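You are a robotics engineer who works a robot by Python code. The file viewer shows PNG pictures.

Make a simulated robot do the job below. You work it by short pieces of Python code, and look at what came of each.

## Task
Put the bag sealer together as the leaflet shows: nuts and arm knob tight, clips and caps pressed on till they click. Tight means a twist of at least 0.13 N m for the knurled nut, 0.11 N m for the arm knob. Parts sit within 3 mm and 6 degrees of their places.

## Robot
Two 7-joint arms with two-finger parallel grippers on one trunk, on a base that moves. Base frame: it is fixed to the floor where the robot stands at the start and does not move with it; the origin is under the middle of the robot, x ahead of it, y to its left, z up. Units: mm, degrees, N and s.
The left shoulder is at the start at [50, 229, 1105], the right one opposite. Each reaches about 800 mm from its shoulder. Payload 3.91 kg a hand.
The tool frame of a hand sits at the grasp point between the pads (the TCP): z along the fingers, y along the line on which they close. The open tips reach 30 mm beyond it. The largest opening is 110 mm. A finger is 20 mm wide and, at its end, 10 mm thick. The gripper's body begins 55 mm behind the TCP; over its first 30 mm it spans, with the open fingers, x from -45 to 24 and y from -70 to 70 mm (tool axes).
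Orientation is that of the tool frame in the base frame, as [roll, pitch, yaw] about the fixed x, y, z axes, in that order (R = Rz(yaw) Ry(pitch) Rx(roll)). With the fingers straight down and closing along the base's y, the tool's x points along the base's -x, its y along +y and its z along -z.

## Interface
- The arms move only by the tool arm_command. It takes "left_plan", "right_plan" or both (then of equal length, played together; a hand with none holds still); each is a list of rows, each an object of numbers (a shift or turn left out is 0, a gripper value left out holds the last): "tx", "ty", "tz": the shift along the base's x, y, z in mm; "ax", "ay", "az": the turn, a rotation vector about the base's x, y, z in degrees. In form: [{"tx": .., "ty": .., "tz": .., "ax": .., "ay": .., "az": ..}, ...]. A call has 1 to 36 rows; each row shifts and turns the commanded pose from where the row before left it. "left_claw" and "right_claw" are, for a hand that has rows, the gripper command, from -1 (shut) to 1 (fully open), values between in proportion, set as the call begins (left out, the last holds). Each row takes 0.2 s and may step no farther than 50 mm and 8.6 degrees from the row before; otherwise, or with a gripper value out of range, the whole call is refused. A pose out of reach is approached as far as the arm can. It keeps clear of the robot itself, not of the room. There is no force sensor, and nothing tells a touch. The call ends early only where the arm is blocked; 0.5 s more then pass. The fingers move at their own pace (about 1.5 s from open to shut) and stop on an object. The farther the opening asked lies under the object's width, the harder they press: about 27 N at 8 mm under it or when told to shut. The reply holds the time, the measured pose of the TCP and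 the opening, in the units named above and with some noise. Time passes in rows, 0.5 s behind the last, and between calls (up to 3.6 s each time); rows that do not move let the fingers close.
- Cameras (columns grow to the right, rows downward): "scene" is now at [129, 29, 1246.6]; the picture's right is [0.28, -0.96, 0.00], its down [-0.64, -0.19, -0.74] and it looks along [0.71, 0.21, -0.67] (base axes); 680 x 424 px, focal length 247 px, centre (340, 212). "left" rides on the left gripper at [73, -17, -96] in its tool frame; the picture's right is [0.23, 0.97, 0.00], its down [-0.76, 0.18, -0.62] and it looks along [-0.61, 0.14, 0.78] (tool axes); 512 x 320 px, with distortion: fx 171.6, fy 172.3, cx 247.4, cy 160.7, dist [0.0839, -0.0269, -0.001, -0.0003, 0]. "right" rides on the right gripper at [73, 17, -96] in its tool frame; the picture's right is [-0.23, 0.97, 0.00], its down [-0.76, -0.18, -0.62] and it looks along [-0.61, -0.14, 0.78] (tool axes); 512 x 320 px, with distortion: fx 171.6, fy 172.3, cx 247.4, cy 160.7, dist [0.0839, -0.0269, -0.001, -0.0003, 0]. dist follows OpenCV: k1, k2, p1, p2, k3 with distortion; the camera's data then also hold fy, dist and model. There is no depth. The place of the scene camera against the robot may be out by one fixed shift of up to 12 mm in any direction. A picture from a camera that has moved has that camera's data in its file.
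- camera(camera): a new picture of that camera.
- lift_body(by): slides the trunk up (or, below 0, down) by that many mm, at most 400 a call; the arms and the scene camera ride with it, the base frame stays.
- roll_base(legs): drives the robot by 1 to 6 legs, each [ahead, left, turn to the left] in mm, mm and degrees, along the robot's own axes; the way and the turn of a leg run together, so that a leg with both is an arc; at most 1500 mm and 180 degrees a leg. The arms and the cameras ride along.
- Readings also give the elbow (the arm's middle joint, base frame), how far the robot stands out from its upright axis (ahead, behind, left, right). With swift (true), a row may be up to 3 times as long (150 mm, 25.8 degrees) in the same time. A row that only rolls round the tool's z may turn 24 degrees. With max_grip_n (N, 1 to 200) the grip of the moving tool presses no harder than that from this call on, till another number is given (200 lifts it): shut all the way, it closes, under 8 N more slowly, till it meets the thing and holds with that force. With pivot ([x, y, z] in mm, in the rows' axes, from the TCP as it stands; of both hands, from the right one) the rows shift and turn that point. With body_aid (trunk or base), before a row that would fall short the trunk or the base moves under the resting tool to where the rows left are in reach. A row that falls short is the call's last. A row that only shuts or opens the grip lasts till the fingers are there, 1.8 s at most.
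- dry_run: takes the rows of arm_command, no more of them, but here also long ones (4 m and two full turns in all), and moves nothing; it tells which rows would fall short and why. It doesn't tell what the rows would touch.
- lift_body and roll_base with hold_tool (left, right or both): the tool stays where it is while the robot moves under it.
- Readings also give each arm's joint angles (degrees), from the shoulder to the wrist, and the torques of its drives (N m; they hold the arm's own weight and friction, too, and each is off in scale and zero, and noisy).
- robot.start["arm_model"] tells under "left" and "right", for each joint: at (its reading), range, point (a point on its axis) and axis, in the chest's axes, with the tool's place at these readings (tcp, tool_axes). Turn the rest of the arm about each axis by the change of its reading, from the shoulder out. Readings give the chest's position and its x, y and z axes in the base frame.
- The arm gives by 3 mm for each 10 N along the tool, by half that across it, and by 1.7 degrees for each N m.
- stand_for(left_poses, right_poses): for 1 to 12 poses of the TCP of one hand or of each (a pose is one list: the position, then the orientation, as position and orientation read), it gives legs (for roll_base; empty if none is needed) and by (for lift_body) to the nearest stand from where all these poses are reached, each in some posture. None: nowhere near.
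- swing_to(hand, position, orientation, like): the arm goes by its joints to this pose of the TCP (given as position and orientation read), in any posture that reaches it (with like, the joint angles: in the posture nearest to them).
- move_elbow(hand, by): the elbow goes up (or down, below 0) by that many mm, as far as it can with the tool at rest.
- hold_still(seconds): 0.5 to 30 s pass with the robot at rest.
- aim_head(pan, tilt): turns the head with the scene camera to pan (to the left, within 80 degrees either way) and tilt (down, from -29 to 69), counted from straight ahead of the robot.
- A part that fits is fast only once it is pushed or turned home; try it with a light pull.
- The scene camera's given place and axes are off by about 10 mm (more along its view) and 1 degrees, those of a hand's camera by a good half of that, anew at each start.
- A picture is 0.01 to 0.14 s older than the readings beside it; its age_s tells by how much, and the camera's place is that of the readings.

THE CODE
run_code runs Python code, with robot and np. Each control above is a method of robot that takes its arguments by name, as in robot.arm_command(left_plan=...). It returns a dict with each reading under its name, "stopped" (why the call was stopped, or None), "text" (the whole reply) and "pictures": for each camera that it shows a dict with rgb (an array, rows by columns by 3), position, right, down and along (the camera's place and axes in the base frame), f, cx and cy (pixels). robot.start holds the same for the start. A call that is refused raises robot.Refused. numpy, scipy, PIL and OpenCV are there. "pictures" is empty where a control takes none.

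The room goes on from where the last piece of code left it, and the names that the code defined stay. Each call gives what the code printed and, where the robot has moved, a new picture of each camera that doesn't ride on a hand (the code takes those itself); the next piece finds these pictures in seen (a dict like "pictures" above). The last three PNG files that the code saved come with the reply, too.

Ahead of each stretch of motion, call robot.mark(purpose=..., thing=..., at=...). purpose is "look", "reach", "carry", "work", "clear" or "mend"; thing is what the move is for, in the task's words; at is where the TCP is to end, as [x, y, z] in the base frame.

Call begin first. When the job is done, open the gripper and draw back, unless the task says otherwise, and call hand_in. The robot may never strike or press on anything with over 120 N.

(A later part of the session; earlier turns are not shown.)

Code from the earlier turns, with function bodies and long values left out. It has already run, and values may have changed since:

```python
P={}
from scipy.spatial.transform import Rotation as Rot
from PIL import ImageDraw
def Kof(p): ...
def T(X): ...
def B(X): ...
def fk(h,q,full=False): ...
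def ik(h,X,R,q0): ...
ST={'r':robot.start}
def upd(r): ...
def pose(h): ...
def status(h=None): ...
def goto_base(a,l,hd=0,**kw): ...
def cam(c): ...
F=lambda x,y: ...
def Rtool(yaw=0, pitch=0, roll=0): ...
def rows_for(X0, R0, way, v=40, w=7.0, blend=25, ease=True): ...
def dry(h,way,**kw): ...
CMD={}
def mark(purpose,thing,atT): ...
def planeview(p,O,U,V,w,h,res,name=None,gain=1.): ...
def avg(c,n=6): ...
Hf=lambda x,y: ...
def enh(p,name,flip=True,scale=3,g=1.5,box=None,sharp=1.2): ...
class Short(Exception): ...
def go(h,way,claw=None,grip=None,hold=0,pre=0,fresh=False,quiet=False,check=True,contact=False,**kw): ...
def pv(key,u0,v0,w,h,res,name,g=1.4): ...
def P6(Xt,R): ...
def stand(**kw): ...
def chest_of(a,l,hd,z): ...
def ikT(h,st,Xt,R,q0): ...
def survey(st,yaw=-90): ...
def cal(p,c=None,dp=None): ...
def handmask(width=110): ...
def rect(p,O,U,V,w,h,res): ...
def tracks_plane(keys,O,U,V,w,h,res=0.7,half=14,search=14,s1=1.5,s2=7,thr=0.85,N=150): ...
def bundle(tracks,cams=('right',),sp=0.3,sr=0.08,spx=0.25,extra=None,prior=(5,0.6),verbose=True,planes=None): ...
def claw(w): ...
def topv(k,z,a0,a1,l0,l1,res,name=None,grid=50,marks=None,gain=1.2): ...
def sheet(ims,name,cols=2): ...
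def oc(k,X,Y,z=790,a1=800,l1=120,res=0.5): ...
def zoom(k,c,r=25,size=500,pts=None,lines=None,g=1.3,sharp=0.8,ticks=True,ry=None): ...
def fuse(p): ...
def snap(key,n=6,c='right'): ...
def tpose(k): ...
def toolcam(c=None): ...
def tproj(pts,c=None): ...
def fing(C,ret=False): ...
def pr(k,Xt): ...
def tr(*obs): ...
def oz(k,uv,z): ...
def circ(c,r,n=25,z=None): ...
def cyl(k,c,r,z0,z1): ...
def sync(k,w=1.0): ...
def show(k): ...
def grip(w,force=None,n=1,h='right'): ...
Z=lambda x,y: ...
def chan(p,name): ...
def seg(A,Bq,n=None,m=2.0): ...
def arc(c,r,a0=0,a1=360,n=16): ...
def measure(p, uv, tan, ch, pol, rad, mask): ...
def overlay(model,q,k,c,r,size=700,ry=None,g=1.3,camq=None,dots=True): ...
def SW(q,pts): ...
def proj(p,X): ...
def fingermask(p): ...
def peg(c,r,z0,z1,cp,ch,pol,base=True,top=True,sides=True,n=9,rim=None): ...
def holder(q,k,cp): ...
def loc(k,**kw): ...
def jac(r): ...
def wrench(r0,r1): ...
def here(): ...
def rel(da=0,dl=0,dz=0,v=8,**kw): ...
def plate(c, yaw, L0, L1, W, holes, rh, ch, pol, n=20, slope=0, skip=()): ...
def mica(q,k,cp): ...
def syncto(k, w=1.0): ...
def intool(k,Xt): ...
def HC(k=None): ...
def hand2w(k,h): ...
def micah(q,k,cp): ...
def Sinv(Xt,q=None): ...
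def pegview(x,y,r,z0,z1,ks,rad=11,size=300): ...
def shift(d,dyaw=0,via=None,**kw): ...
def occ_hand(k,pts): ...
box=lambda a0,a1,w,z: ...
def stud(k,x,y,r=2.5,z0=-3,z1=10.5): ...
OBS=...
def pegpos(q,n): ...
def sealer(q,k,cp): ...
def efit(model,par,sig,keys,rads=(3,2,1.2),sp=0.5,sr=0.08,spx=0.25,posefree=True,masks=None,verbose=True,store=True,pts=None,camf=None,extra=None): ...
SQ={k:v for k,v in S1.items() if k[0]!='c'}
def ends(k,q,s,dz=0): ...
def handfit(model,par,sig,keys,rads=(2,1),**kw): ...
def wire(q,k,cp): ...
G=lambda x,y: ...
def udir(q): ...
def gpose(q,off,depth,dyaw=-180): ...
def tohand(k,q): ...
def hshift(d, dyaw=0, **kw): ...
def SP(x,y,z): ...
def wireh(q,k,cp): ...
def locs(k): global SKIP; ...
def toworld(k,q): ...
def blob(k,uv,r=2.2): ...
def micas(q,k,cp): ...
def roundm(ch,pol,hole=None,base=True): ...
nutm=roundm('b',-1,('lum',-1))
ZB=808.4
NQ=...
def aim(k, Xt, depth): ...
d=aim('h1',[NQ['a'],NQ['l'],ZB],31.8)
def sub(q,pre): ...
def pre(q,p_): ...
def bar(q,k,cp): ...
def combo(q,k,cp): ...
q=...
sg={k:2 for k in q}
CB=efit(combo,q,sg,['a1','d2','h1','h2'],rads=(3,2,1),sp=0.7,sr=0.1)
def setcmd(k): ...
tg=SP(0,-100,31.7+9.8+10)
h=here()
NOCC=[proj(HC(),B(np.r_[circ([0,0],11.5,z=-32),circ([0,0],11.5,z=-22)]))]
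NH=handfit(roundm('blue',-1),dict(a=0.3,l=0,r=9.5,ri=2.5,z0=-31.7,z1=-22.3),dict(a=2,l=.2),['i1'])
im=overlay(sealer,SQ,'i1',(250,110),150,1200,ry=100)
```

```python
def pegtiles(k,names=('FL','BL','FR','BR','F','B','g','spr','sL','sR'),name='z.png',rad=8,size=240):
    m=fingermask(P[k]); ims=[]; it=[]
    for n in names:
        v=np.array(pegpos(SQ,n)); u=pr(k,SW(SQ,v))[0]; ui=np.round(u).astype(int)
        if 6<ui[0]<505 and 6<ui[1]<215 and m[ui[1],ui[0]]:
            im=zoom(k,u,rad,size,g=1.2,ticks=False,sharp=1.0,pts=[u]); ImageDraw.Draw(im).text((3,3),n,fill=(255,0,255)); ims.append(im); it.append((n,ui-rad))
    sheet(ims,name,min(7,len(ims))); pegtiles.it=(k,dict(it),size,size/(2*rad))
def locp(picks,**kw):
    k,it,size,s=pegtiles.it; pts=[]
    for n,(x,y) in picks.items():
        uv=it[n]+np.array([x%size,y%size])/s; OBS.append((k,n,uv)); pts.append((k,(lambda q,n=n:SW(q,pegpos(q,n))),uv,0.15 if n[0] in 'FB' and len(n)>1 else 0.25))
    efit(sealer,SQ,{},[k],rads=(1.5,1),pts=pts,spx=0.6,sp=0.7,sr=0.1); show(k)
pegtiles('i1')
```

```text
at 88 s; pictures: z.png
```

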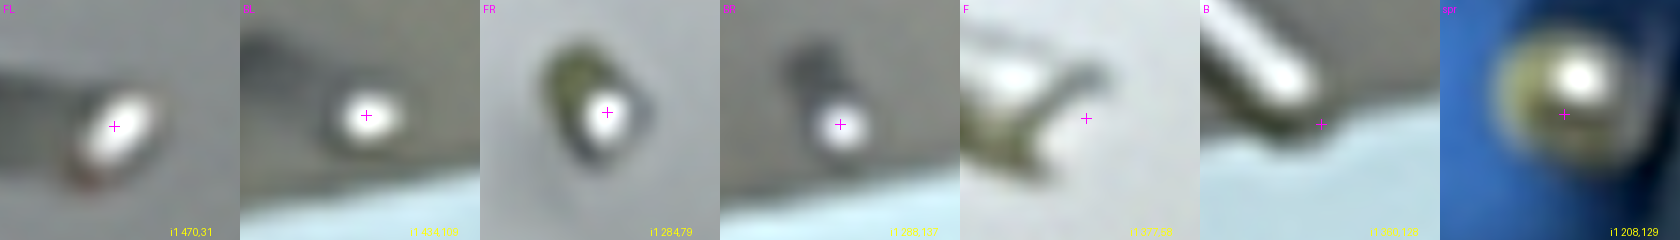

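```python
r0=ST['r']; shift([-1.2,0.5,-14],via=[-1.2,0.5,-7],v=4,blend=2,contact=True); wrench(r0,ST['r']); snap('i2'); P['i2']['occ']=NOCC; loc('i2')
def nutpos(k,a=0.5,z=-31.7): v=Sinv(hand2w(k,[a,0,z])); print('nut',v); return v
nutpos('i2'); zoom('i2',(250,135),22,500,g=1.5).save('z.png')
```

```text
rows 6 err T [ 0.78 -1.03  5.11] rot [ 0.1 -0.2  0.2]
right T [ 587.37 -483.76  897.9 ] zdir [ 0.  0. -1.] yaw 0.2 w 17.8 q [90.7, 119.4, -93.7, 106.9, -91.2, 87.0, -162.1]
t 89.3 base [108.2  -76.78] 30.7 chest z 1105.3 stopped None
force on the thing (a,l,z) [-1.44  0.83 -8.46] dtq [-0.98 -0.08 -3.18  0.13  0.26  0.25 -0.02]
  i2 53 med 0.11 in 0.91 [ 0.23  1.01 -0.65 -0.08  0.1   0.1 ]
i2 TCP [ 588.11 -482.5   896.49] zdir [  0.08   0.1  -57.3 ] yaw 0.32 w 17.8 ('cmd-diff', array([1.53, 0.23, 3.7 ]))
nut [  0.88 -99.22   9.5 ]
at 89 s; pictures: scene, z.png
```

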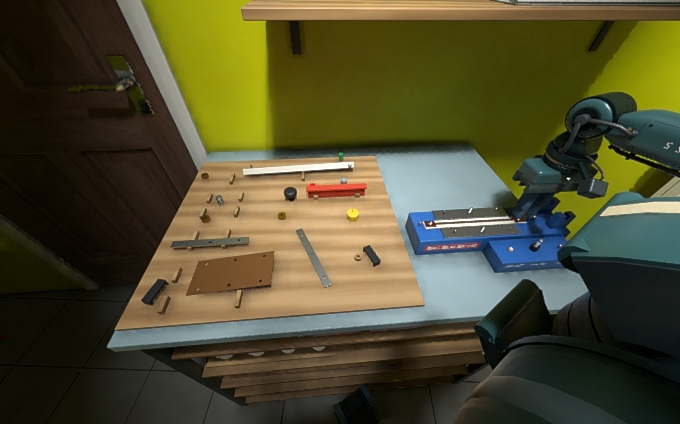

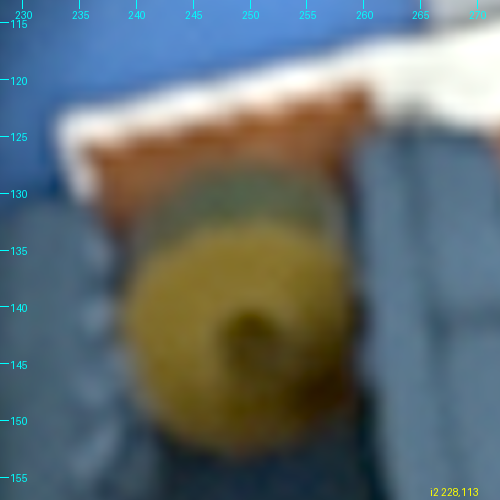

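```python
shift([-0.9,-0.7,2.2],via=[0,0,2.2],v=2,blend=0.5,contact=True,hold=1); wrench(r0,ST['r']); snap('i3'); P['i3']['occ']=NOCC; loc('i3'); nutpos('i3');
```

```text
rows 4 err T [1.59 0.47 1.21] rot [ 0.1 -0.1  0.2]
right T [ 587.28 -482.96  896.2 ] zdir [ 0.  0. -1.] yaw 0.2 w 17.8 q [90.7, 119.4, -93.7, 106.9, -91.1, 86.9, -162.2]
t 90.2 base [108.2  -76.78] 30.7 chest z 1105.1 stopped None
force on the thing (a,l,z) [-4.77  0.08  2.14] dtq [-0.28  1.74 -0.44  0.59  0.28  0.8   0.01]
  i3 51 med 0.12 in 0.92 [ 0.8   0.6  -0.09  0.    0.05  0.14]
i3 TCP [ 588.18 -482.7   895.53] zdir [  0.07   0.15 -57.3 ] yaw 0.37 w 17.8 ('cmd-diff', array([2.49, 0.73, 0.55]))
nut [  0.94 -99.39   8.55]
at 90 s; pictures: scene
```

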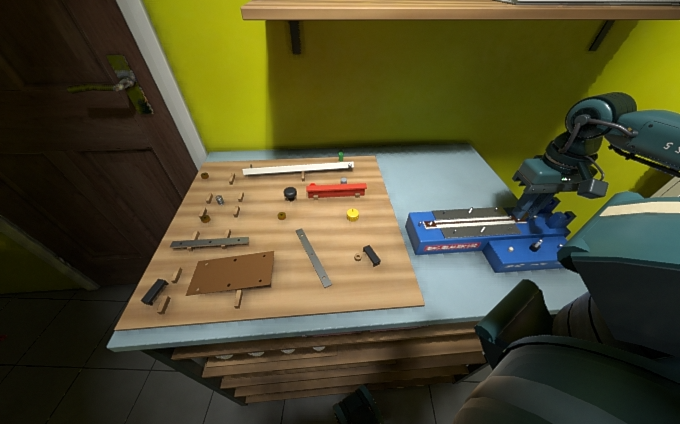

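```python
def twist(deg,step=15,h='right',claw_=None,force=None,hold=0,quiet=False):
    # deg>0: clockwise seen from above, a pure roll about the tool's z
    X,R=CMD[h]; ax=R[:,2]; n=max(1,int(np.ceil(abs(deg)/step))); 
    w=np.ones(n) if n<3 else np.r_[0.5,np.ones(n-1),0.5]; w=w/w.sum()
    rows=[dict(ax=float(ax[0]*deg*f),ay=float(ax[1]*deg*f),az=float(ax[2]*deg*f)) for f in w]+[{'tx':0.}]*hold
    a={h+'_plan':rows}; d=robot.dry_run(**a)['text']
    if 'every row is in reach' not in d: raise Short(d)
    if claw_ is not None: a[h+'_claw']=claw(claw_)
    if force: a['max_grip_n']=force
    r=upd(robot.arm_command(**a)); R2=Rot.from_rotvec(ax*np.radians(deg)).as_matrix()@R; CMD[h]=(X,R2)
    Xm,Rm=pose(h); e=T(Xm-X); er=T(np.degrees(Rot.from_matrix(Rm@R2.T).as_rotvec()))
    if not quiet: print('twist',deg,'err',e,'rot',er,'z %.1f'%Xm[2],'w',r[h+'_width'],'q7',r[h+'_joint angles'][6],'tq',r[h+'_joint torques'],r['stopped'] or '')
    if r['stopped']: CMD.pop(h); raise Short(r['stopped'])
    return r
mark('work','knurled nut',SP(0,-100,33))
shift([1.4,0.3,-2.5],v=2,contact=True); wrench(r0,ST['r']); snap('i4'); P['i4']['occ']=NOCC; loc('i4'); nutpos('i4')
twist(45); wrench(r0,ST['r']); snap('i5'); P['i5']['occ']=NOCC; loc('i5'); nutpos('i5');
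```

```text
rows 3 err T [ 0.92 -0.68  0.81] rot [0.2 0.  0.1]
right T [ 588.   -483.81  893.3 ] zdir [-0.  0. -1.] yaw 0.1 w 17.8 q [90.5, 119.2, -94.1, 106.6, -91.0, 86.6, -162.2]
t 90.9 base [108.11 -76.74] 30.7 chest z 1105.1 stopped None
force on the thing (a,l,z) [-1.36 -0.07 -1.21] dtq [-0.22  0.36 -0.76 -0.2   0.14  0.25 -0.02]
  i4 50 med 0.10 in 0.90 [ 0.47  0.92 -0.14 -0.07  0.07  0.13]
i4 TCP [ 588.39 -482.76  893.3 ] zdir [ -0.15   0.24 -57.3 ] yaw 0.33 w 17.8 ('cmd-diff', array([1.31, 0.37, 0.81]))
nut [  1.03 -99.41   6.31]
twist 45 err [ 0.93 -0.91  1.31] rot [ 0.21 -0.07  0.1 ] z 893.8 w 17.8 q7 -117.1 tq [-0.42, -0.91, 8.6, -1.12, 0.06, -0.07, 0.12] 
force on the thing (a,l,z) [ 0.16  0.01 -1.05] dtq [ 0.08  0.22 -0.39 -0.1   0.03 -0.05  0.03]
  i5 36 med 0.10 in 1.00 [-0.11  0.14  0.34 -0.05  0.08  0.08]
i5 TCP [ 587.62 -483.55  893.99] zdir [ -0.01   0.19 -57.3 ] yaw -44.78 w 17.8 ('cmd-diff', array([ 0.53, -0.43,  1.5 ]))
nut [   0.18 -100.57    7.  ]
at 92 s; pictures: scene
```

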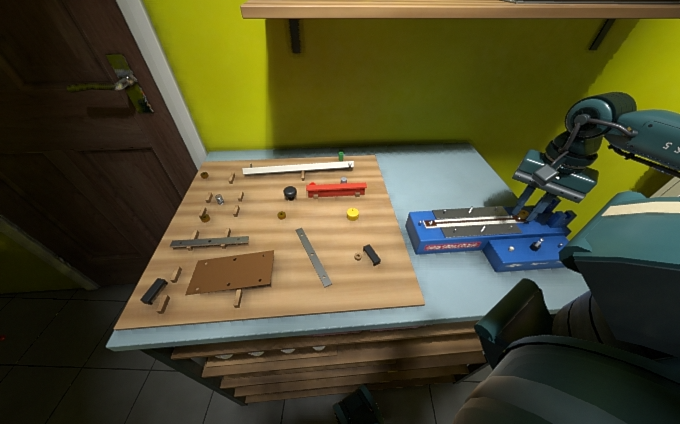

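```python
def nsnap(k): snap(k); P[k]['occ']=NOCC; loc(k); return nutpos(k,0)
r1=ST['r']; shift([0.3,0,-4],v=2,contact=True); wrench(r1,ST['r']); nsnap('i6');
```

```text
rows 4 err T [-0.53 -1.07  3.91] rot [ 0.   -0.14  0.  ]
right T [ 586.86 -484.2   892.4 ] zdir [ 0.  0. -1.] yaw -45.0 w 17.8 q [91.0, 119.3, -94.4, 106.8, -91.4, 86.6, -117.0]
t 92.9 base [108.2  -76.78] 30.7 chest z 1103.5 stopped None
force on the thing (a,l,z) [-2.14  0.4  -8.38] dtq [-1.63  0.39 -3.07  0.13  0.22  0.37  0.01]
  i6 34 med 0.10 in 1.00 [ 0.89  1.16 -0.23  0.02  0.01  0.11]
i6 TCP [ 588.02 -483.31  891.48] zdir [  0.13   0.15 -57.3 ] yaw -44.84 w 17.8 ('cmd-diff', array([ 0.63, -0.18,  2.99]))
nut [   0.31 -100.      4.49]
at 93 s; pictures: scene
```

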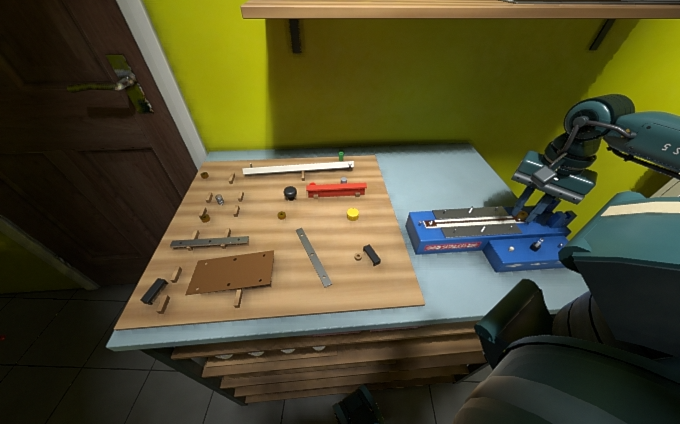

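```python
for i in range(6):
    r=twist(45,22)
    if abs(r['right_joint torques'][6]-0.1)>0.14: break
wrench(r1,ST['r']); nsnap('i7'); zoom('i7',(250,135),30,500,g=1.5).save('z.png')
```

```text
twist 45 err [-0.37 -0.7   3.81] rot [-0.3 -0.5  0.2] z 892.3 w 17.8 q7 -71.8 tq [-1.65, -0.05, 6.26, -0.5, 0.27, 0.47, 0.15] 
twist 45 err [-0.   -0.86  3.71] rot [-0.35 -0.35  0.4 ] z 892.2 w 17.8 q7 -27.0 tq [-1.95, -0.28, 6.25, -0.54, 0.27, 0.37, 0.16] 
twist 45 err [0.97 0.14 3.21] rot [-0.3 -0.1  0.3] z 891.7 w 17.8 q7 18.0 tq [-1.36, -0.41, 6.6, -0.86, 0.33, 0.4, 0.12] 
twist 45 err [ 0.85 -0.13  3.11] rot [-0.28 -0.    0.2 ] z 891.6 w 17.8 q7 62.9 tq [-1.49, -1.18, 6.38, -0.69, 0.4, 0.39, 0.14] 
twist 45 err [ 0.57 -2.08  3.01] rot [-0.1 -0.2  0.2] z 891.5 w 17.8 q7 107.7 tq [-1.33, -1.86, 7.45, -0.36, 0.69, 0.26, 0.15] 
twist 45 err [ 0.25 -2.05  2.81] rot [ 0.   -0.14  0.2 ] z 891.3 w 17.8 q7 152.8 tq [-0.77, -1.84, 7.44, -0.22, 0.6, 0.38, 0.16] 
force on the thing (a,l,z) [-2.76  2.48 -1.33] dtq [-0.35 -0.93 -1.16  0.9   0.54  0.45  0.04]
  i7 41 med 0.14 in 0.90 [ 0.19  1.42 -0.35  0.06 -0.    0.07]
i7 TCP [ 588.47 -482.35  890.48] zdir [  0.16   0.06 -57.3 ] yaw 45.30 w 17.8 ('cmd-diff', array([1.08, 0.78, 1.99]))
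nut [  0.78 -99.09   3.49]
at 100 s; pictures: scene, z.png
```

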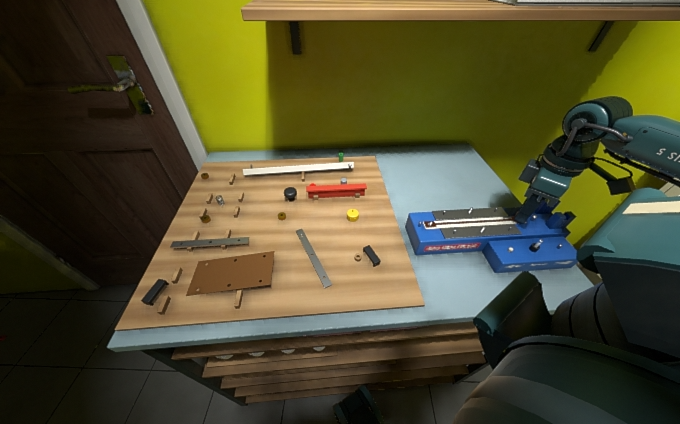

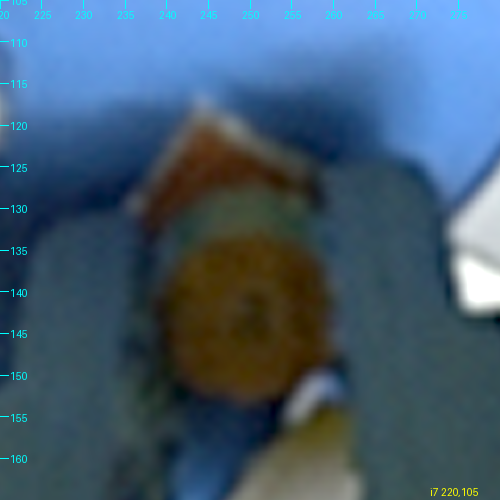

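```python
def rewind(deg,wopen,dz=0,dxy=(0,0),force=None):
    go('right',[(CMD['right'][0]+B([dxy[0],dxy[1],dz]),None)],claw=claw(wopen),v=2,hold=1,contact=True,quiet=True)
    twist(-deg,23); return grip(0,force)
def tighten(total,step=30,thr=0.13,base=None):
    done=0; base=0.12 if base is None else base
    while done<total-1:
        s=min(step,total-done); r=twist(s,22); done+=s
        if r['right_joint torques'][6]-base>thr: return True
    return False
rewind(315,24,3.2,(0.4,0.2)); r2=ST['r']
ok=tighten(315,45); print(ok)
```

```text
twist -315 err [-0.26 -0.47  1.31] rot [ 0.3 -0.1  0.2] z 893.0 w 23.7 q7 -162.2 tq [-0.75, -0.9, 9.35, -0.82, 0.14, 0.07, 0.09] 
w 17.7 t 105.7 tq [-0.54, -2.52, 8.77, -0.23, 0.36, -0.04, 0.19] None
twist 45 err [-0.13 -0.41  1.21] rot [-0.07 -0.35  0.2 ] z 892.9 w 17.7 q7 -116.9 tq [-0.24, -2.0, 9.28, -0.31, 0.46, -0.24, 0.12] 
twist 45 err [ 0.21 -0.12  1.11] rot [-0.1 -0.3  0.1] z 892.8 w 17.7 q7 -71.5 tq [-0.81, -0.63, 8.34, -0.08, 0.66, 0.17, 0.12] 
twist 45 err [0.65 0.13 0.91] rot [-0.28 -0.14  0.3 ] z 892.6 w 17.7 q7 -26.7 tq [-0.89, -1.76, 8.24, 0.44, 0.66, 0.38, 0.18] 
twist 45 err [ 0.84 -0.17  0.81] rot [-0.4 -0.2 -0. ] z 892.5 w 17.7 q7 18.4 tq [-0.53, -1.73, 9.46, 0.33, 0.7, 0.31, 0.11] 
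twist 45 err [ 0.22 -0.88  1.81] rot [-0.42 -0.14 -0.  ] z 893.5 w 17.7 q7 63.4 tq [-0.61, -1.9, 9.2, 0.45, 0.66, 0.34, 0.11] 
twist 45 err [-0.09 -1.08  1.71] rot [-0.4 -0.   0.1] z 893.4 w 17.7 q7 108.2 tq [-0.24, -2.17, 9.06, 0.52, 1.01, 0.06, 0.12] 
twist 45 err [-0.45 -0.93  1.01] rot [-0.21 -0.07  0.1 ] z 892.7 w 17.7 q7 153.1 tq [-0.23, -2.05, 8.93, 0.73, 1.0, 0.11, 0.12] 
False
at 113 s; pictures: scene
```

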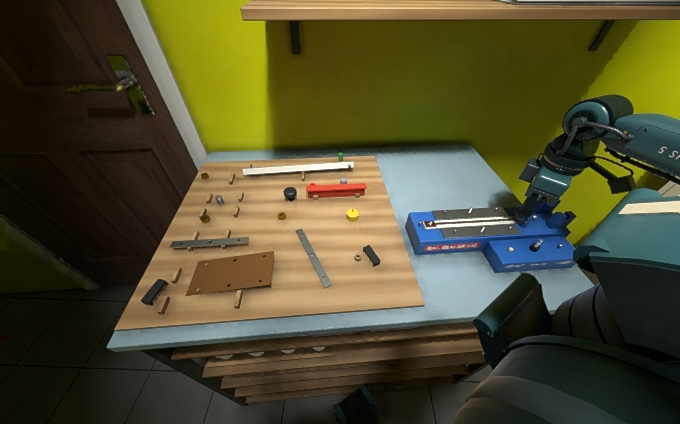

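```python
wrench(r1,ST['r']); nsnap('i8'); 
sheet([zoom(k,(250,135),30,500,g=1.5) for k in('i7','i8')],'z.png')
```

```text
force on the thing (a,l,z) [-2.48  4.79  2.55] dtq [ 0.19 -1.14  0.33  1.85  0.94  0.18  0.  ]
  i8 41 med 0.10 in 0.95 [ 0.24  1.49 -0.63  0.06 -0.07  0.17]
i8 TCP [ 588.42 -482.32  891.88] zdir [  0.13  -0.15 -57.3 ] yaw 45.24 w 17.7 ('cmd-diff', array([0.63, 0.61, 0.19]))
nut [  0.71 -99.18   4.89]
at 113 s; pictures: z.png
```

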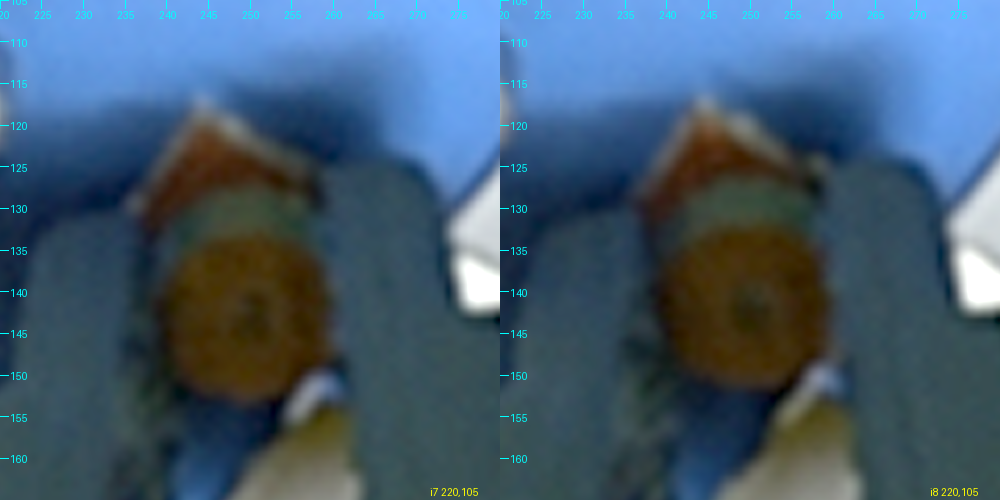

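```python
r2=ST['r']; shift([0,0,2.5],v=2,contact=True); wrench(r2,ST['r']); nsnap('i9');
sheet([zoom(k,(250,135),30,500,g=1.5) for k in('i8','i9')],'z.png')
```

```text
rows 3 err T [-0.45 -0.93 -1.49] rot [-0.14 -0.14  0.1 ]
right T [ 587.33 -483.85  892.7 ] zdir [ 0. -0. -1.] yaw 45.1 w 17.7 q [94.9, 119.5, -96.4, 107.0, -93.2, 88.6, 153.2]
t 114.1 base [108.2  -76.78] 30.7 chest z 1105.0 stopped None
force on the thing (a,l,z) [-0.25 -0.6   6.59] dtq [ 1.04 -0.04  1.96 -0.19 -0.07  0.09 -0.08]
  i9 40 med 0.11 in 0.97 [ 0.24  1.7  -0.75  0.06 -0.04  0.12]
i9 TCP [ 588.44 -482.19  891.74] zdir [  0.14  -0.09 -57.3 ] yaw 45.17 w 17.7 ('cmd-diff', array([ 0.65,  0.74, -2.44]))
nut [  0.74 -99.02   4.76]
at 114 s; pictures: scene, z.png
```

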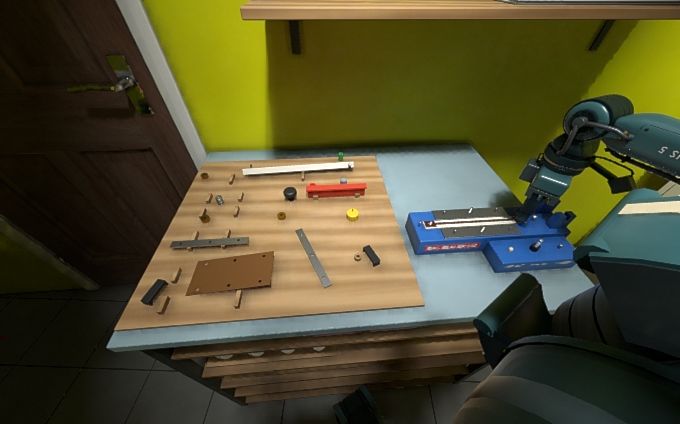

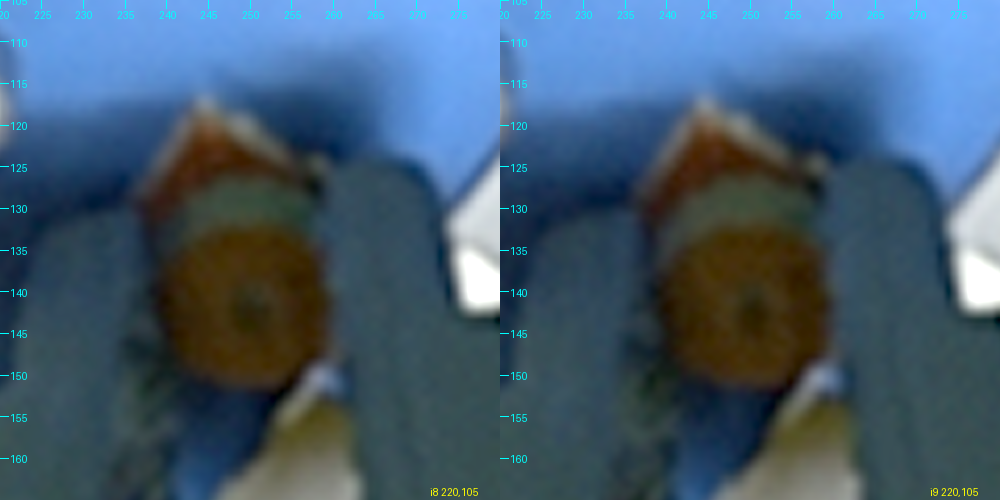

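```python
rewind(315,24,-3.0,(0.3,0.3),16)
ok=tighten(315,52.5,0.11); print(ok); nsnap('i10');
sheet([zoom(k,(250,135),30,500,g=1.5) for k in('i8','i10')],'z.png')
```

```text
twist -315 err [-1.06 -0.66  2.41] rot [ 0.3 -0.   0. ] z 893.6 w 23.7 q7 -162.0 tq [-0.7, -0.99, 9.43, -0.99, 0.12, 0.13, 0.11] 
w 18.1 t 119.7 tq [-0.34, -1.85, 8.94, -0.63, 0.4, -0.22, 0.1] None
twist 52.5 err [ 0.61 -0.07  3.11] rot [-0.08 -0.06 -0.3 ] z 894.3 w 17.9 q7 -108.9 tq [-0.3, -1.87, 9.21, -0.21, 0.45, -0.2, 0.14] 
twist 52.5 err [0.69 0.12 2.21] rot [-0.29  0.08 -0.1 ] z 893.4 w 18.0 q7 -56.4 tq [-0.58, -1.07, 8.37, 0.25, 0.6, 0.24, 0.13] 
twist 52.5 err [ 0.92 -0.09  2.11] rot [-0.46 -0.19  0.  ] z 893.3 w 18.0 q7 -4.0 tq [-0.56, -1.44, 8.65, 0.53, 0.63, 0.26, 0.19] 
twist 52.5 err [ 0.99 -0.44  1.91] rot [-0.4   0.11  0.2 ] z 893.1 w 18.0 q7 48.3 tq [-0.56, -2.22, 8.62, -0.34, 0.67, 0.28, 0.16] 
twist 52.5 err [-0.62 -1.17  1.21] rot [-0.38 -0.15  0.1 ] z 892.4 w 18.0 q7 100.7 tq [0.18, -2.34, 8.34, 0.91, 0.94, 0.11, 0.18] 
twist 52.5 err [-0.81 -1.09  1.11] rot [-0.14  0.14 -0.1 ] z 892.3 w 18.0 q7 153.2 tq [0.33, -2.78, 8.94, 0.02, 0.87, -0.59, 0.15] 
False
  i10 39 med 0.13 in 0.95 [ 0.32  1.61 -0.63  0.06 -0.08  0.24]
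i10 TCP [ 588.57 -482.06  891.72] zdir [ -0.02  -0.12 -57.3 ] yaw 45.16 w 18.0 ('cmd-diff', array([0.48, 0.57, 0.54]))
nut [  0.78 -98.9    4.74]
at 127 s; pictures: scene, z.png
```

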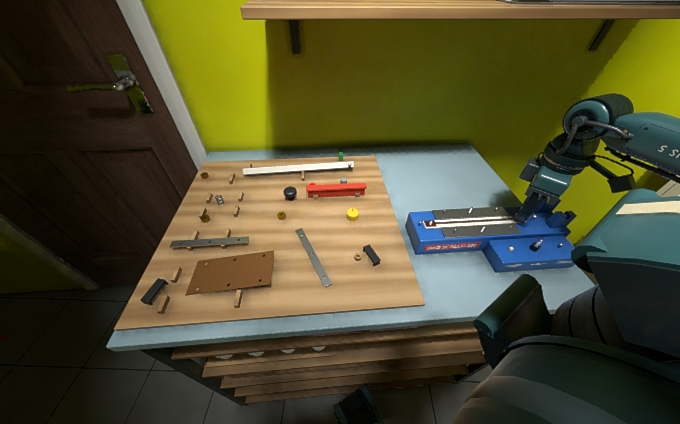

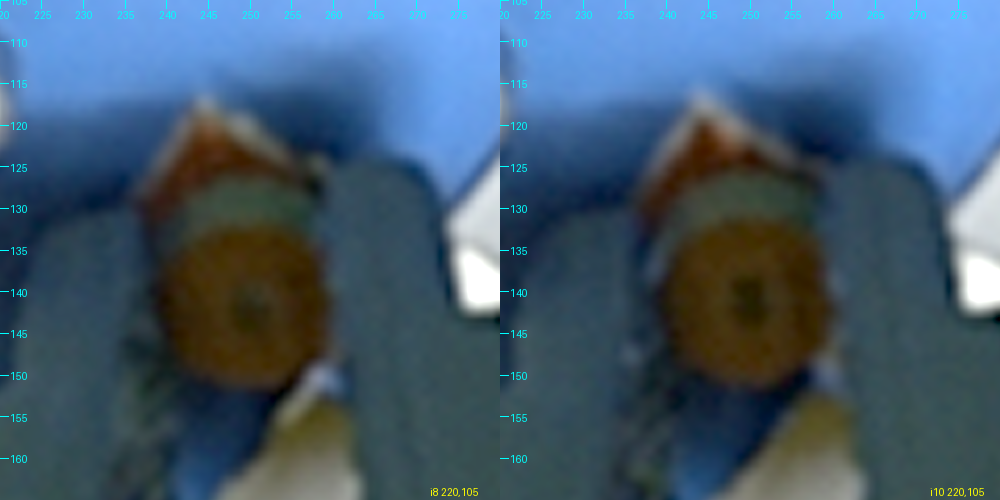

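```python
rewind(315,24,-0.8,(0.2,0.2),16)
ok=tighten(315,45,0.11); print(ok); nsnap('i11');
sheet([zoom(k,(250,135),30,500,g=1.5) for k in('i10','i11')],'z.png')
```

```text
twist -315 err [ 0.11 -0.46  2.01] rot [ 0.2 -0.1  0.2] z 892.4 w 23.7 q7 -161.9 tq [-0.69, 0.01, 9.47, -0.81, 0.08, -0.01, 0.12] 
w 17.7 t 131.4 tq [-0.68, -1.21, 7.49, 0.45, 0.79, 0.11, 0.14] None
twist 45 err [-0.15 -1.33  2.01] rot [-0.07 -0.07  0.1 ] z 892.4 w 17.7 q7 -116.9 tq [-0.32, -2.29, 8.07, 0.33, 0.68, -0.3, 0.15] 
twist 45 err [-0.11 -1.24  1.91] rot [-0.2  0.  -0.2] z 892.3 w 17.7 q7 -71.5 tq [-0.4, -2.42, 9.1, -0.49, 0.42, -0.02, 0.15] 
twist 45 err [-0.26 -1.07  1.71] rot [-0.28 -0.28 -0.1 ] z 892.1 w 17.7 q7 -26.3 tq [-0.83, -1.78, 7.71, 0.71, 0.96, 0.13, 0.11] 
twist 45 err [ 0.02 -1.19  1.61] rot [-0.3  0.  -0.3] z 892.0 w 17.7 q7 18.6 tq [-0.15, -2.88, 8.74, -0.02, 0.68, -0.25, 0.18] 
twist 45 err [-0.52 -0.41  2.91] rot [-0.5  -0.07 -0.1 ] z 893.3 w 17.7 q7 63.8 tq [-0.35, -2.58, 7.83, 0.63, 0.86, 0.02, 0.15] 
twist 45 err [-0.56 -0.5   2.71] rot [-0.2  0.  -0.1] z 893.1 w 17.7 q7 108.3 tq [-0.73, -1.89, 8.41, 0.05, 0.63, 0.29, 0.14] 
twist 45 err [-0.51 -0.64  2.61] rot [-0.07  0.07 -0.1 ] z 893.0 w 17.7 q7 153.3 tq [0.61, -2.46, 9.56, -0.13, 0.81, -0.37, 0.18] 
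False
  i11 39 med 0.06 in 0.95 [ 0.24  0.87 -0.99  0.01 -0.05  0.19]
i11 TCP [ 588.83 -481.91  891.22] zdir [ -0.03  -0.07 -57.3 ] yaw 45.08 w 17.7 ('cmd-diff', array([0.54, 0.52, 0.83]))
nut [  1.04 -98.73   4.23]
at 140 s; pictures: scene, z.png
```

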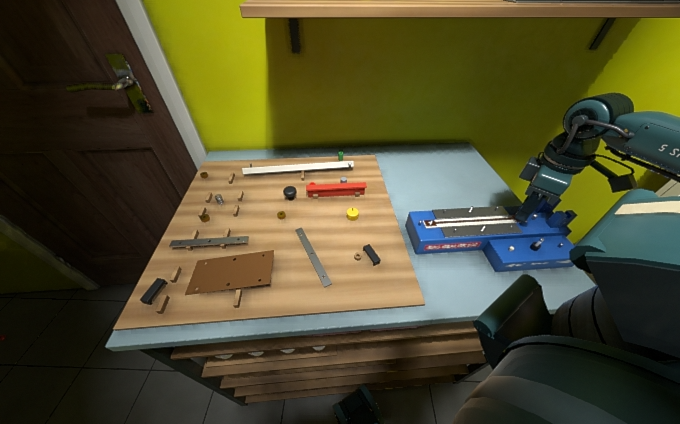

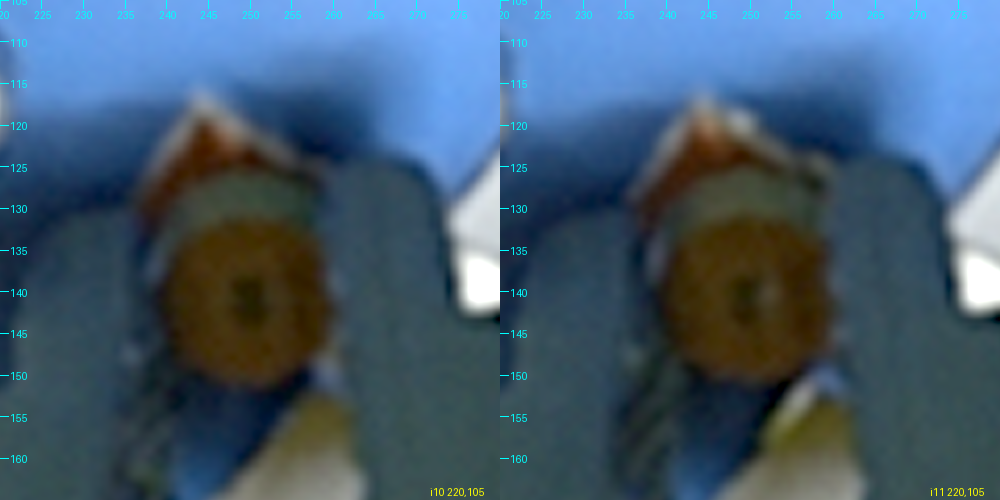

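```python
rewind(315,24,-0.8,(0.1,0.1),16)
ok=tighten(315,45,0.11); print(ok); nsnap('i12');
sheet([zoom(k,(250,135),30,500,g=1.5) for k in('i11','i12')],'z.png')
```

```text
twist -315 err [-1.59  1.31  2.51] rot [ 0.2 -0.1  0.3] z 892.1 w 24.0 q7 -162.0 tq [-0.56, -0.83, 8.97, -1.08, 0.07, -0.02, 0.13] 
w 18.1 t 144.7 tq [0.23, -2.11, 8.99, 0.03, 0.66, -0.38, 0.15] None
twist 45 err [-0.5  -1.    2.91] rot [-0.21 -0.07  0.3 ] z 892.5 w 18.1 q7 -116.8 tq [0.86, -1.27, 8.19, -0.57, 0.69, -0.33, 0.18] 
twist 45 err [-0.28 -0.98  2.81] rot [-0.1  0.  -0.3] z 892.4 w 18.1 q7 -71.5 tq [-0.51, -1.83, 8.76, -0.23, 0.45, -0.18, 0.15] 
twist 45 err [-0.24 -0.89  2.61] rot [-0.35 -0.07  0.  ] z 892.2 w 18.1 q7 -26.6 tq [-0.3, -2.03, 8.87, 0.05, 0.5, -0.2, 0.12] 
twist 45 err [-0.06 -0.97  2.51] rot [-0.4  0.1  0. ] z 892.1 w 18.1 q7 18.6 tq [-0.34, -3.26, 8.72, 0.39, 0.68, -0.31, 0.18] 
twist 45 err [-1.25 -1.22  0.81] rot [-0.35  0.21  0.1 ] z 890.4 w 18.1 q7 63.3 tq [-0.06, -3.05, 8.53, 0.32, 0.86, -0.53, 0.2] 
twist 45 err [-0.3   1.52  2.21] rot [0.1 0.3 0.1] z 891.8 w 19.2 q7 108.3 tq [-0.15, -1.63, 8.87, -1.35, 0.06, 0.15, 0.2] 
twist 45 err [ 0.65 -0.08  1.71] rot [ 0.    0.14 -0.1 ] z 891.3 w 19.2 q7 153.3 tq [-1.05, -1.35, 7.95, -0.55, 0.37, 0.73, 0.18] 
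False
  i12 38 med 0.09 in 0.92 [ 0.38  1.13 -0.07  0.06 -0.03  0.12]
i12 TCP [ 589.73 -481.2   890.62] zdir [ -0.12   0.02 -57.3 ] yaw 45.01 w 19.2 ('cmd-diff', array([1.34, 1.13, 1.03]))
nut [  1.9  -97.98   3.63]
at 153 s; pictures: scene, z.png
```

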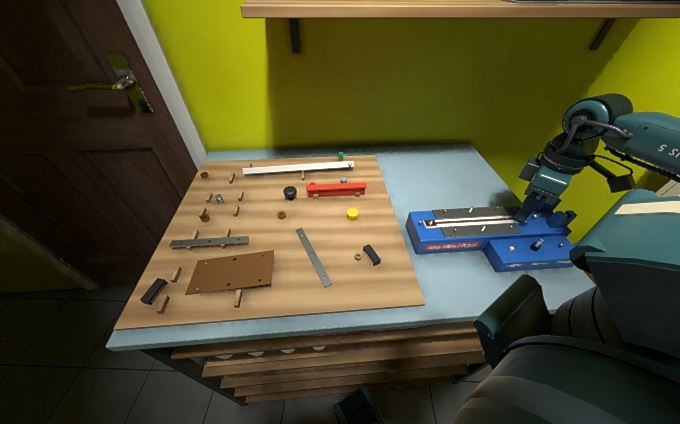

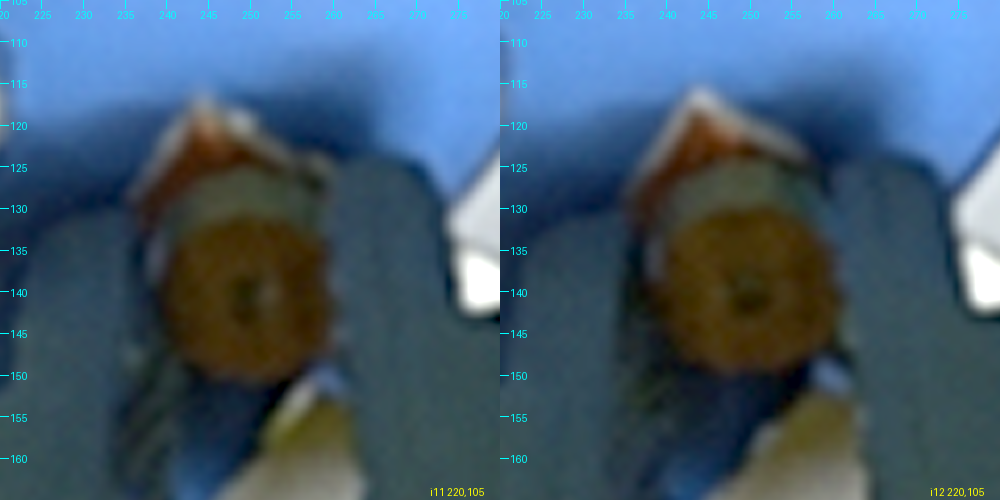

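```python
rewind(90,24,-0.5,(0.3,0.3),200)
for i in range(6): twist(8,8)
```

```text
twist -90 err [0.13 0.91 2.11] rot [-0.14  0.14  0.3 ] z 891.2 w 24.5 q7 63.2 tq [-0.03, -0.78, 8.8, -0.87, -0.03, -0.01, 0.15] 
w 18.8 t 155.9 tq [0.86, -2.2, 9.62, -0.5, 0.24, -0.73, 0.1] None
twist 8 err [-1.41 -0.93  2.41] rot [-0.44  0.42  0.5 ] z 891.5 w 19.0 q7 71.1 tq [0.2, -2.85, 9.81, -0.93, 0.25, -0.55, 0.24] 
twist 8 err [-1.66 -0.5   2.31] rot [-0.19  0.35  0.  ] z 891.4 w 18.1 q7 79.5 tq [0.29, -1.76, 9.93, -0.25, 0.23, -0.82, 0.15] 
twist 8 err [-1.81 -0.33  1.61] rot [-0.31  0.52  0.4 ] z 890.7 w 17.8 q7 87.2 tq [0.22, -2.95, 9.91, -0.54, 0.27, -0.62, 0.35] 
twist 8 err [-1.57 -0.54  1.61] rot [0.01 0.41 0.6 ] z 890.7 w 17.8 q7 94.7 tq [0.06, -2.44, 10.11, -0.99, 0.0, -0.62, 0.39] 
twist 8 err [-1.5  -0.13  1.61] rot [-0.12  0.19  0.7 ] z 890.7 w 17.9 q7 102.9 tq [0.2, -2.24, 10.59, -1.02, 0.42, -0.2, 0.44] 
twist 8 err [-0.22  0.84  2.31] rot [-0.09  0.2   0.4 ] z 891.4 w 18.7 q7 111.0 tq [-0.26, -1.61, 9.31, -1.29, 0.1, -0.07, 0.39]
at 159 s; pictures: scene
```

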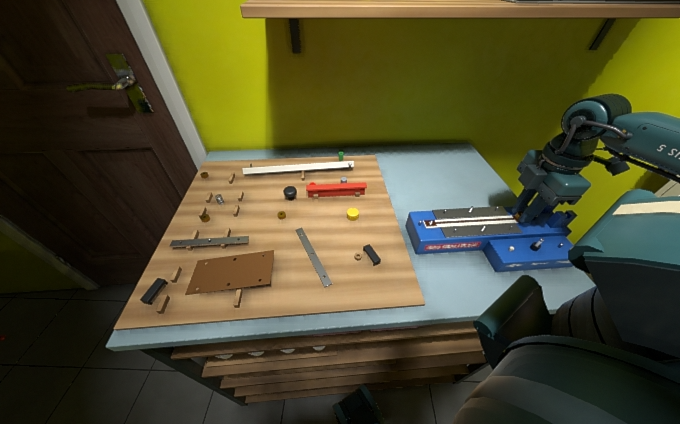

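```python
mark('clear','knurled nut',SP(0,-100,70))
go('right',[(CMD['right'][0]+B([0,0,1.5]),None)],claw=claw(28),v=2,hold=1,contact=True,quiet=True)
N2=[CB['m_a'],CB['m_l']]
mark('reach','knurled nut',[N2[0],N2[1],843])
h=here()
go('right',[(B(h+[0,0,35]),None,20),(B([615,-290,940]),Rtool(180)),(B([665,10,915]),Rtool(-95)),(B([N2[0],N2[1],862]),Rtool(-90),20)],blend=25,v=45,w=8.3,hold=1); snap('j1'); show('j1')
def gpeg(q,k,cp):
    c=SP(0,q['y'],0); z=SQ['z']; th=np.degrees(np.arctan2(cp[1]-c[1],cp[0]-c[0]))
    E=peg(c,q['r'],z-3,z+q['z1'],cp,'blue',-1,base=False,top=False); E+=[(arc([c[0],c[1],z+q['z1']],q['r'],th+95,th+135,3),'blue',-1),(arc([c[0],c[1],z+q['z1']],q['r'],th+225,th+265,3),'blue',-1),(arc([c[0],c[1],z+q['z2']],q['r2'],th+150,th+210,4),'blue',-1)]
    return E
for k in('g3',): loc(k)
GP=efit(gpeg,dict(y=123.8,r=3.2,z1=7.5,z2=9,r2=2.2),dict(y=1,r=.5,z1=1,z2=1,r2=.5),['d2','d4','g1','g2','e4','g3'],posefree=False,rads=(2,1))
c=SP(0,GP['y'],0)
sheet([zoom(k,pr(k,c+[0,0,4])[0],r_,400,lines=[pr(k,circ(c,r,z=SQ['z']+z)) for r,z in((GP['r'],-3),(GP['r'],GP['z1']),(GP['r2'],GP['z2']))]) for k,r_ in(('d4',22),('d2',12),('g1',12),('e4',10))],'z.png',4)
```

```text
rows 30 err T [-0.9   0.72  1.2 ] rot [ 0.   0.  -0.1]
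right T [669.03  45.94 863.2 ] zdir [-0.  0. -1.] yaw -90.1 w 27.7 q [87.1, 32.3, -93.9, 78.0, -91.3, 84.2, -13.6]
t 166.9 base [108.11 -76.74] 30.7 chest z 1100.0 stopped None
j1 TCP [668.6   46.2  863.27] zdir [  0.01  -0.03 -57.3 ] yaw -90.11 w 27.7 ('cmd-diff', array([-1.34,  0.98,  1.27]))
  g3 31 med 0.37 in 0.81 [-0.31 -0.25 -0.7  -0.03  0.05  0.1 ]
g3 TCP [ 588.89 -299.82  936.47] zdir [  0.27   0.02 -57.3 ] yaw -89.90 w 13.1 ('cmd-diff', array([-1.11,  0.18,  1.47]))
y=123.56(0.03) r=2.82(0.02) z1=6.93(0.12) z2=7.65(0.13) r2=2.28(0.07)
  d2 10 med 0.71 in 0.40 
  d4 17 med 0.11 in 0.94 
  g1 18 med 0.40 in 0.56 
  g2 18 med 0.20 in 0.78 
  e4 14 med 0.30 in 0.64 
  g3 18 med 0.39 in 0.67
at 167 s; pictures: scene, z.png
```

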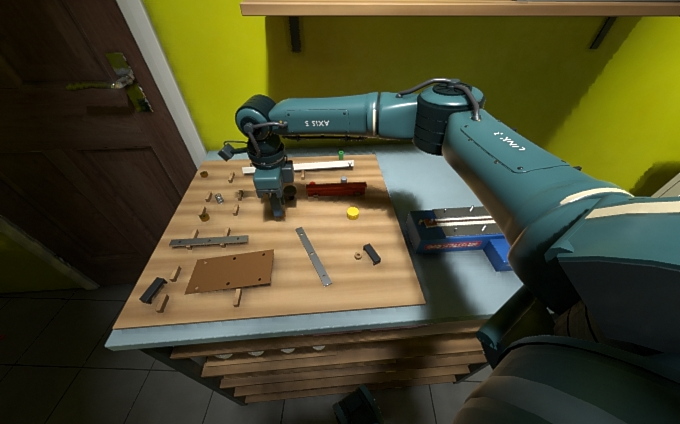

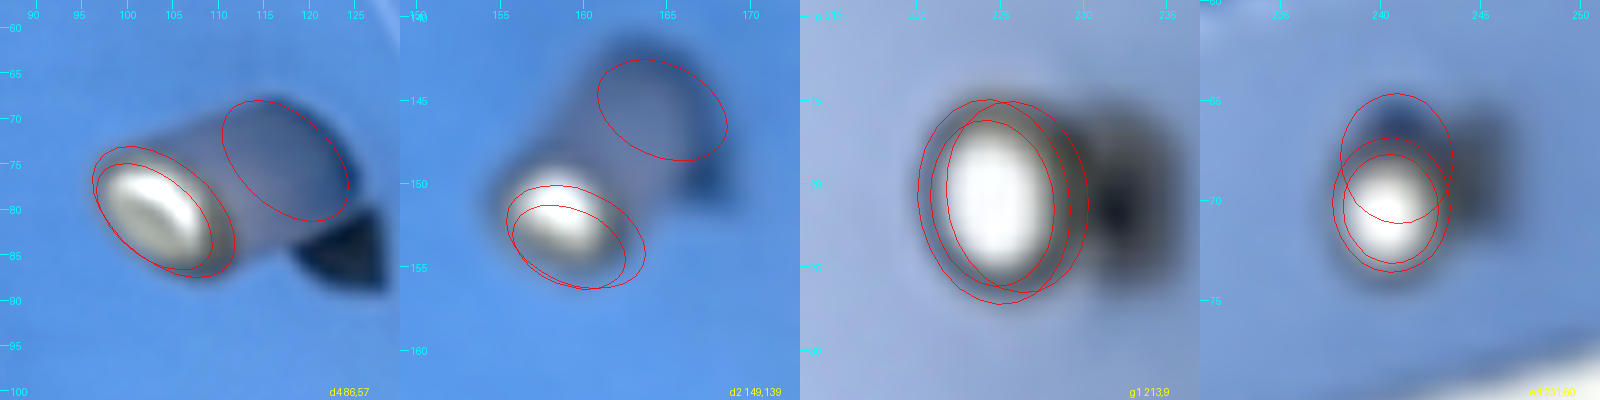

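```python
def combo2(q,k,cp): return bar(sub(q,'b_'),k,cp)+nutm(dict(a=q['m_a'],l=q['m_l'],r=q['r'],ri=2.5,z0=ZB,z1=q['z1']),k,cp)
C2=efit(combo2,CB,dict(m_a=1,m_l=1),['j1'],rads=(3,2,1),sp=1,sr=0.1); show('j1')
d=aim('j1',[C2['m_a'],C2['m_l'],ZB],34.4); print(d)
shift(d+[0,0,-0.5],via=[d[0],d[1],d[2]/2],v=8,blend=3); snap('j2')
C2=efit(combo2,C2,dict(m_a=1,m_l=1),['j2'],rads=(3,2,1),sp=1,sr=0.1); print('nut in tool',intool('j2',[C2['m_a'],C2['m_l'],ZB]))
sheet([overlay(combo2,C2,k,(235,140),50,600,g=1.6) for k in('j1','j2')],'z.png')
```

```text
m_a=669.60(0.43) m_l=44.72(0.32)
  j1 44 med 0.14 in 0.91 [ 0.67 -0.14 -1.44  0.03 -0.02  0.01]
j1 TCP [669.21  45.84 861.79] zdir [  0.04  -0.01 -57.3 ] yaw -90.11 w 27.7 ('cmd-diff', array([-0.72,  0.62, -0.21]))
[  0.36  -1.12 -18.99]
rows 4 err T [-0.24  0.42  1.39] rot [ 0.   0.  -0.1]
right T [670.06  44.52 843.9 ] zdir [-0.  0. -1.] yaw -90.1 w 27.7 q [85.2, 32.3, -94.6, 77.5, -92.5, 82.2, -13.8]
t 168.1 base [108.11 -76.74] 30.7 chest z 1100.0 stopped None
m_a=669.19(0.68) m_l=44.43(0.40)
  j2 22 med 0.10 in 0.86 [-0.41  1.08  0.3   0.03 -0.   -0.03]
nut in tool [-0.34 -0.35 35.22]
at 168 s; pictures: scene, z.png
```

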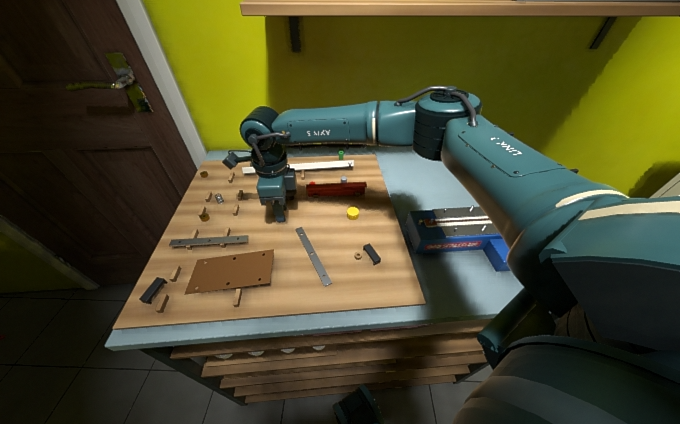

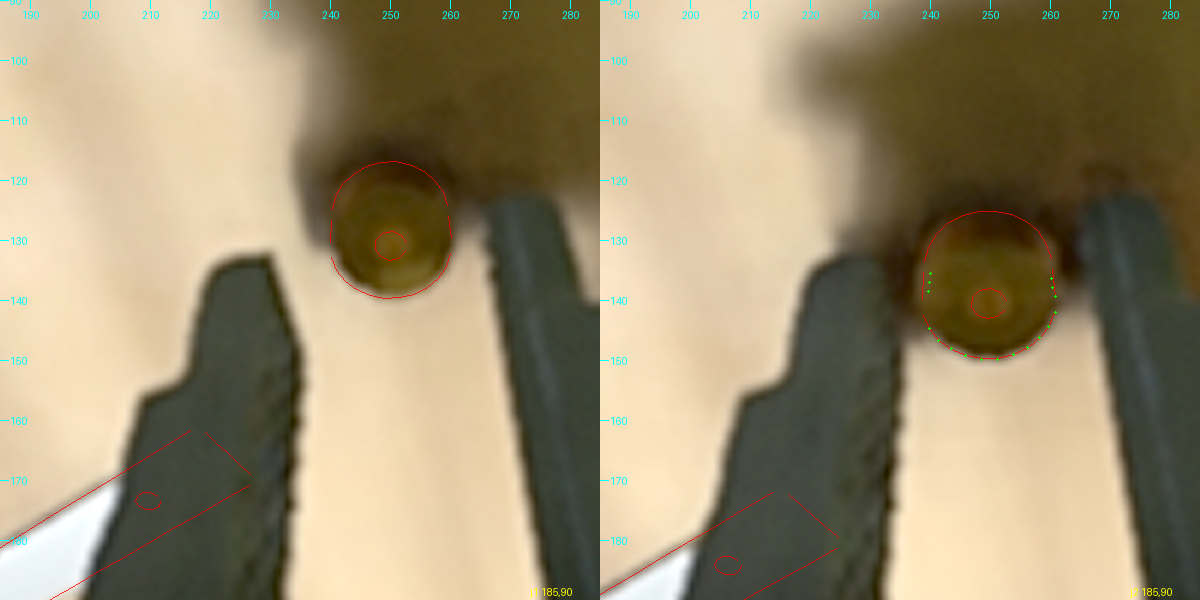

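```python
grip(0,200); ZN=34.8
tg=SP(0,100,ZN+9.8+6)
mark('carry','knurled nut',SP(0,100,39))
h=here()
go('right',[(B(h+[0,0,25]),None,15),(B([640,-100,920]),Rtool(-45)),(B(tg+[0,10,20]),Rtool(37)),(B(tg),None,10)],blend=20,v=45,w=8,hold=1); snap('k1')
P['k1']['occ']=NOCC; loc('k1'); nutpos('k1',0.3,-ZN)
pegtiles('k1')
zoom('k1',(250,130),22,600,g=1.5,lines=stud('k1',0,100,2.5,0.5,9.8)+[proj(HC(),B(circ([0.3,0],9.5,z=z))) for z in(-ZN,-ZN+9.4)]).save('z2.png')
```

```text
w 18.2 t 168.9 tq [17.21, -0.2, 8.46, -1.06, 0.09, 0.05, 0.12] None
rows 23 err T [-0.45 -0.14  2.61] rot [-0.14  0.02  0.2 ]
right T [ 585.19 -283.38  908.5 ] zdir [-0. -0. -1.] yaw 37.2 w 18.2 q [87.4, 97.6, -88.0, 124.9, -90.1, 89.5, -159.2]
t 173.8 base [108.11 -76.74] 30.7 chest z 1100.0 stopped None
  k1 53 med 0.19 in 0.74 [ 0.47  0.07 -0.43 -0.08  0.06  0.07]
k1 TCP [ 585.65 -282.89  907.71] zdir [ -0.1   -0.22 -57.3 ] yaw 37.23 w 18.2 ('cmd-diff', array([0.01, 0.35, 1.82]))
nut [  0.19 100.4   17.62]
at 174 s; pictures: scene, z.png, z2.png
```

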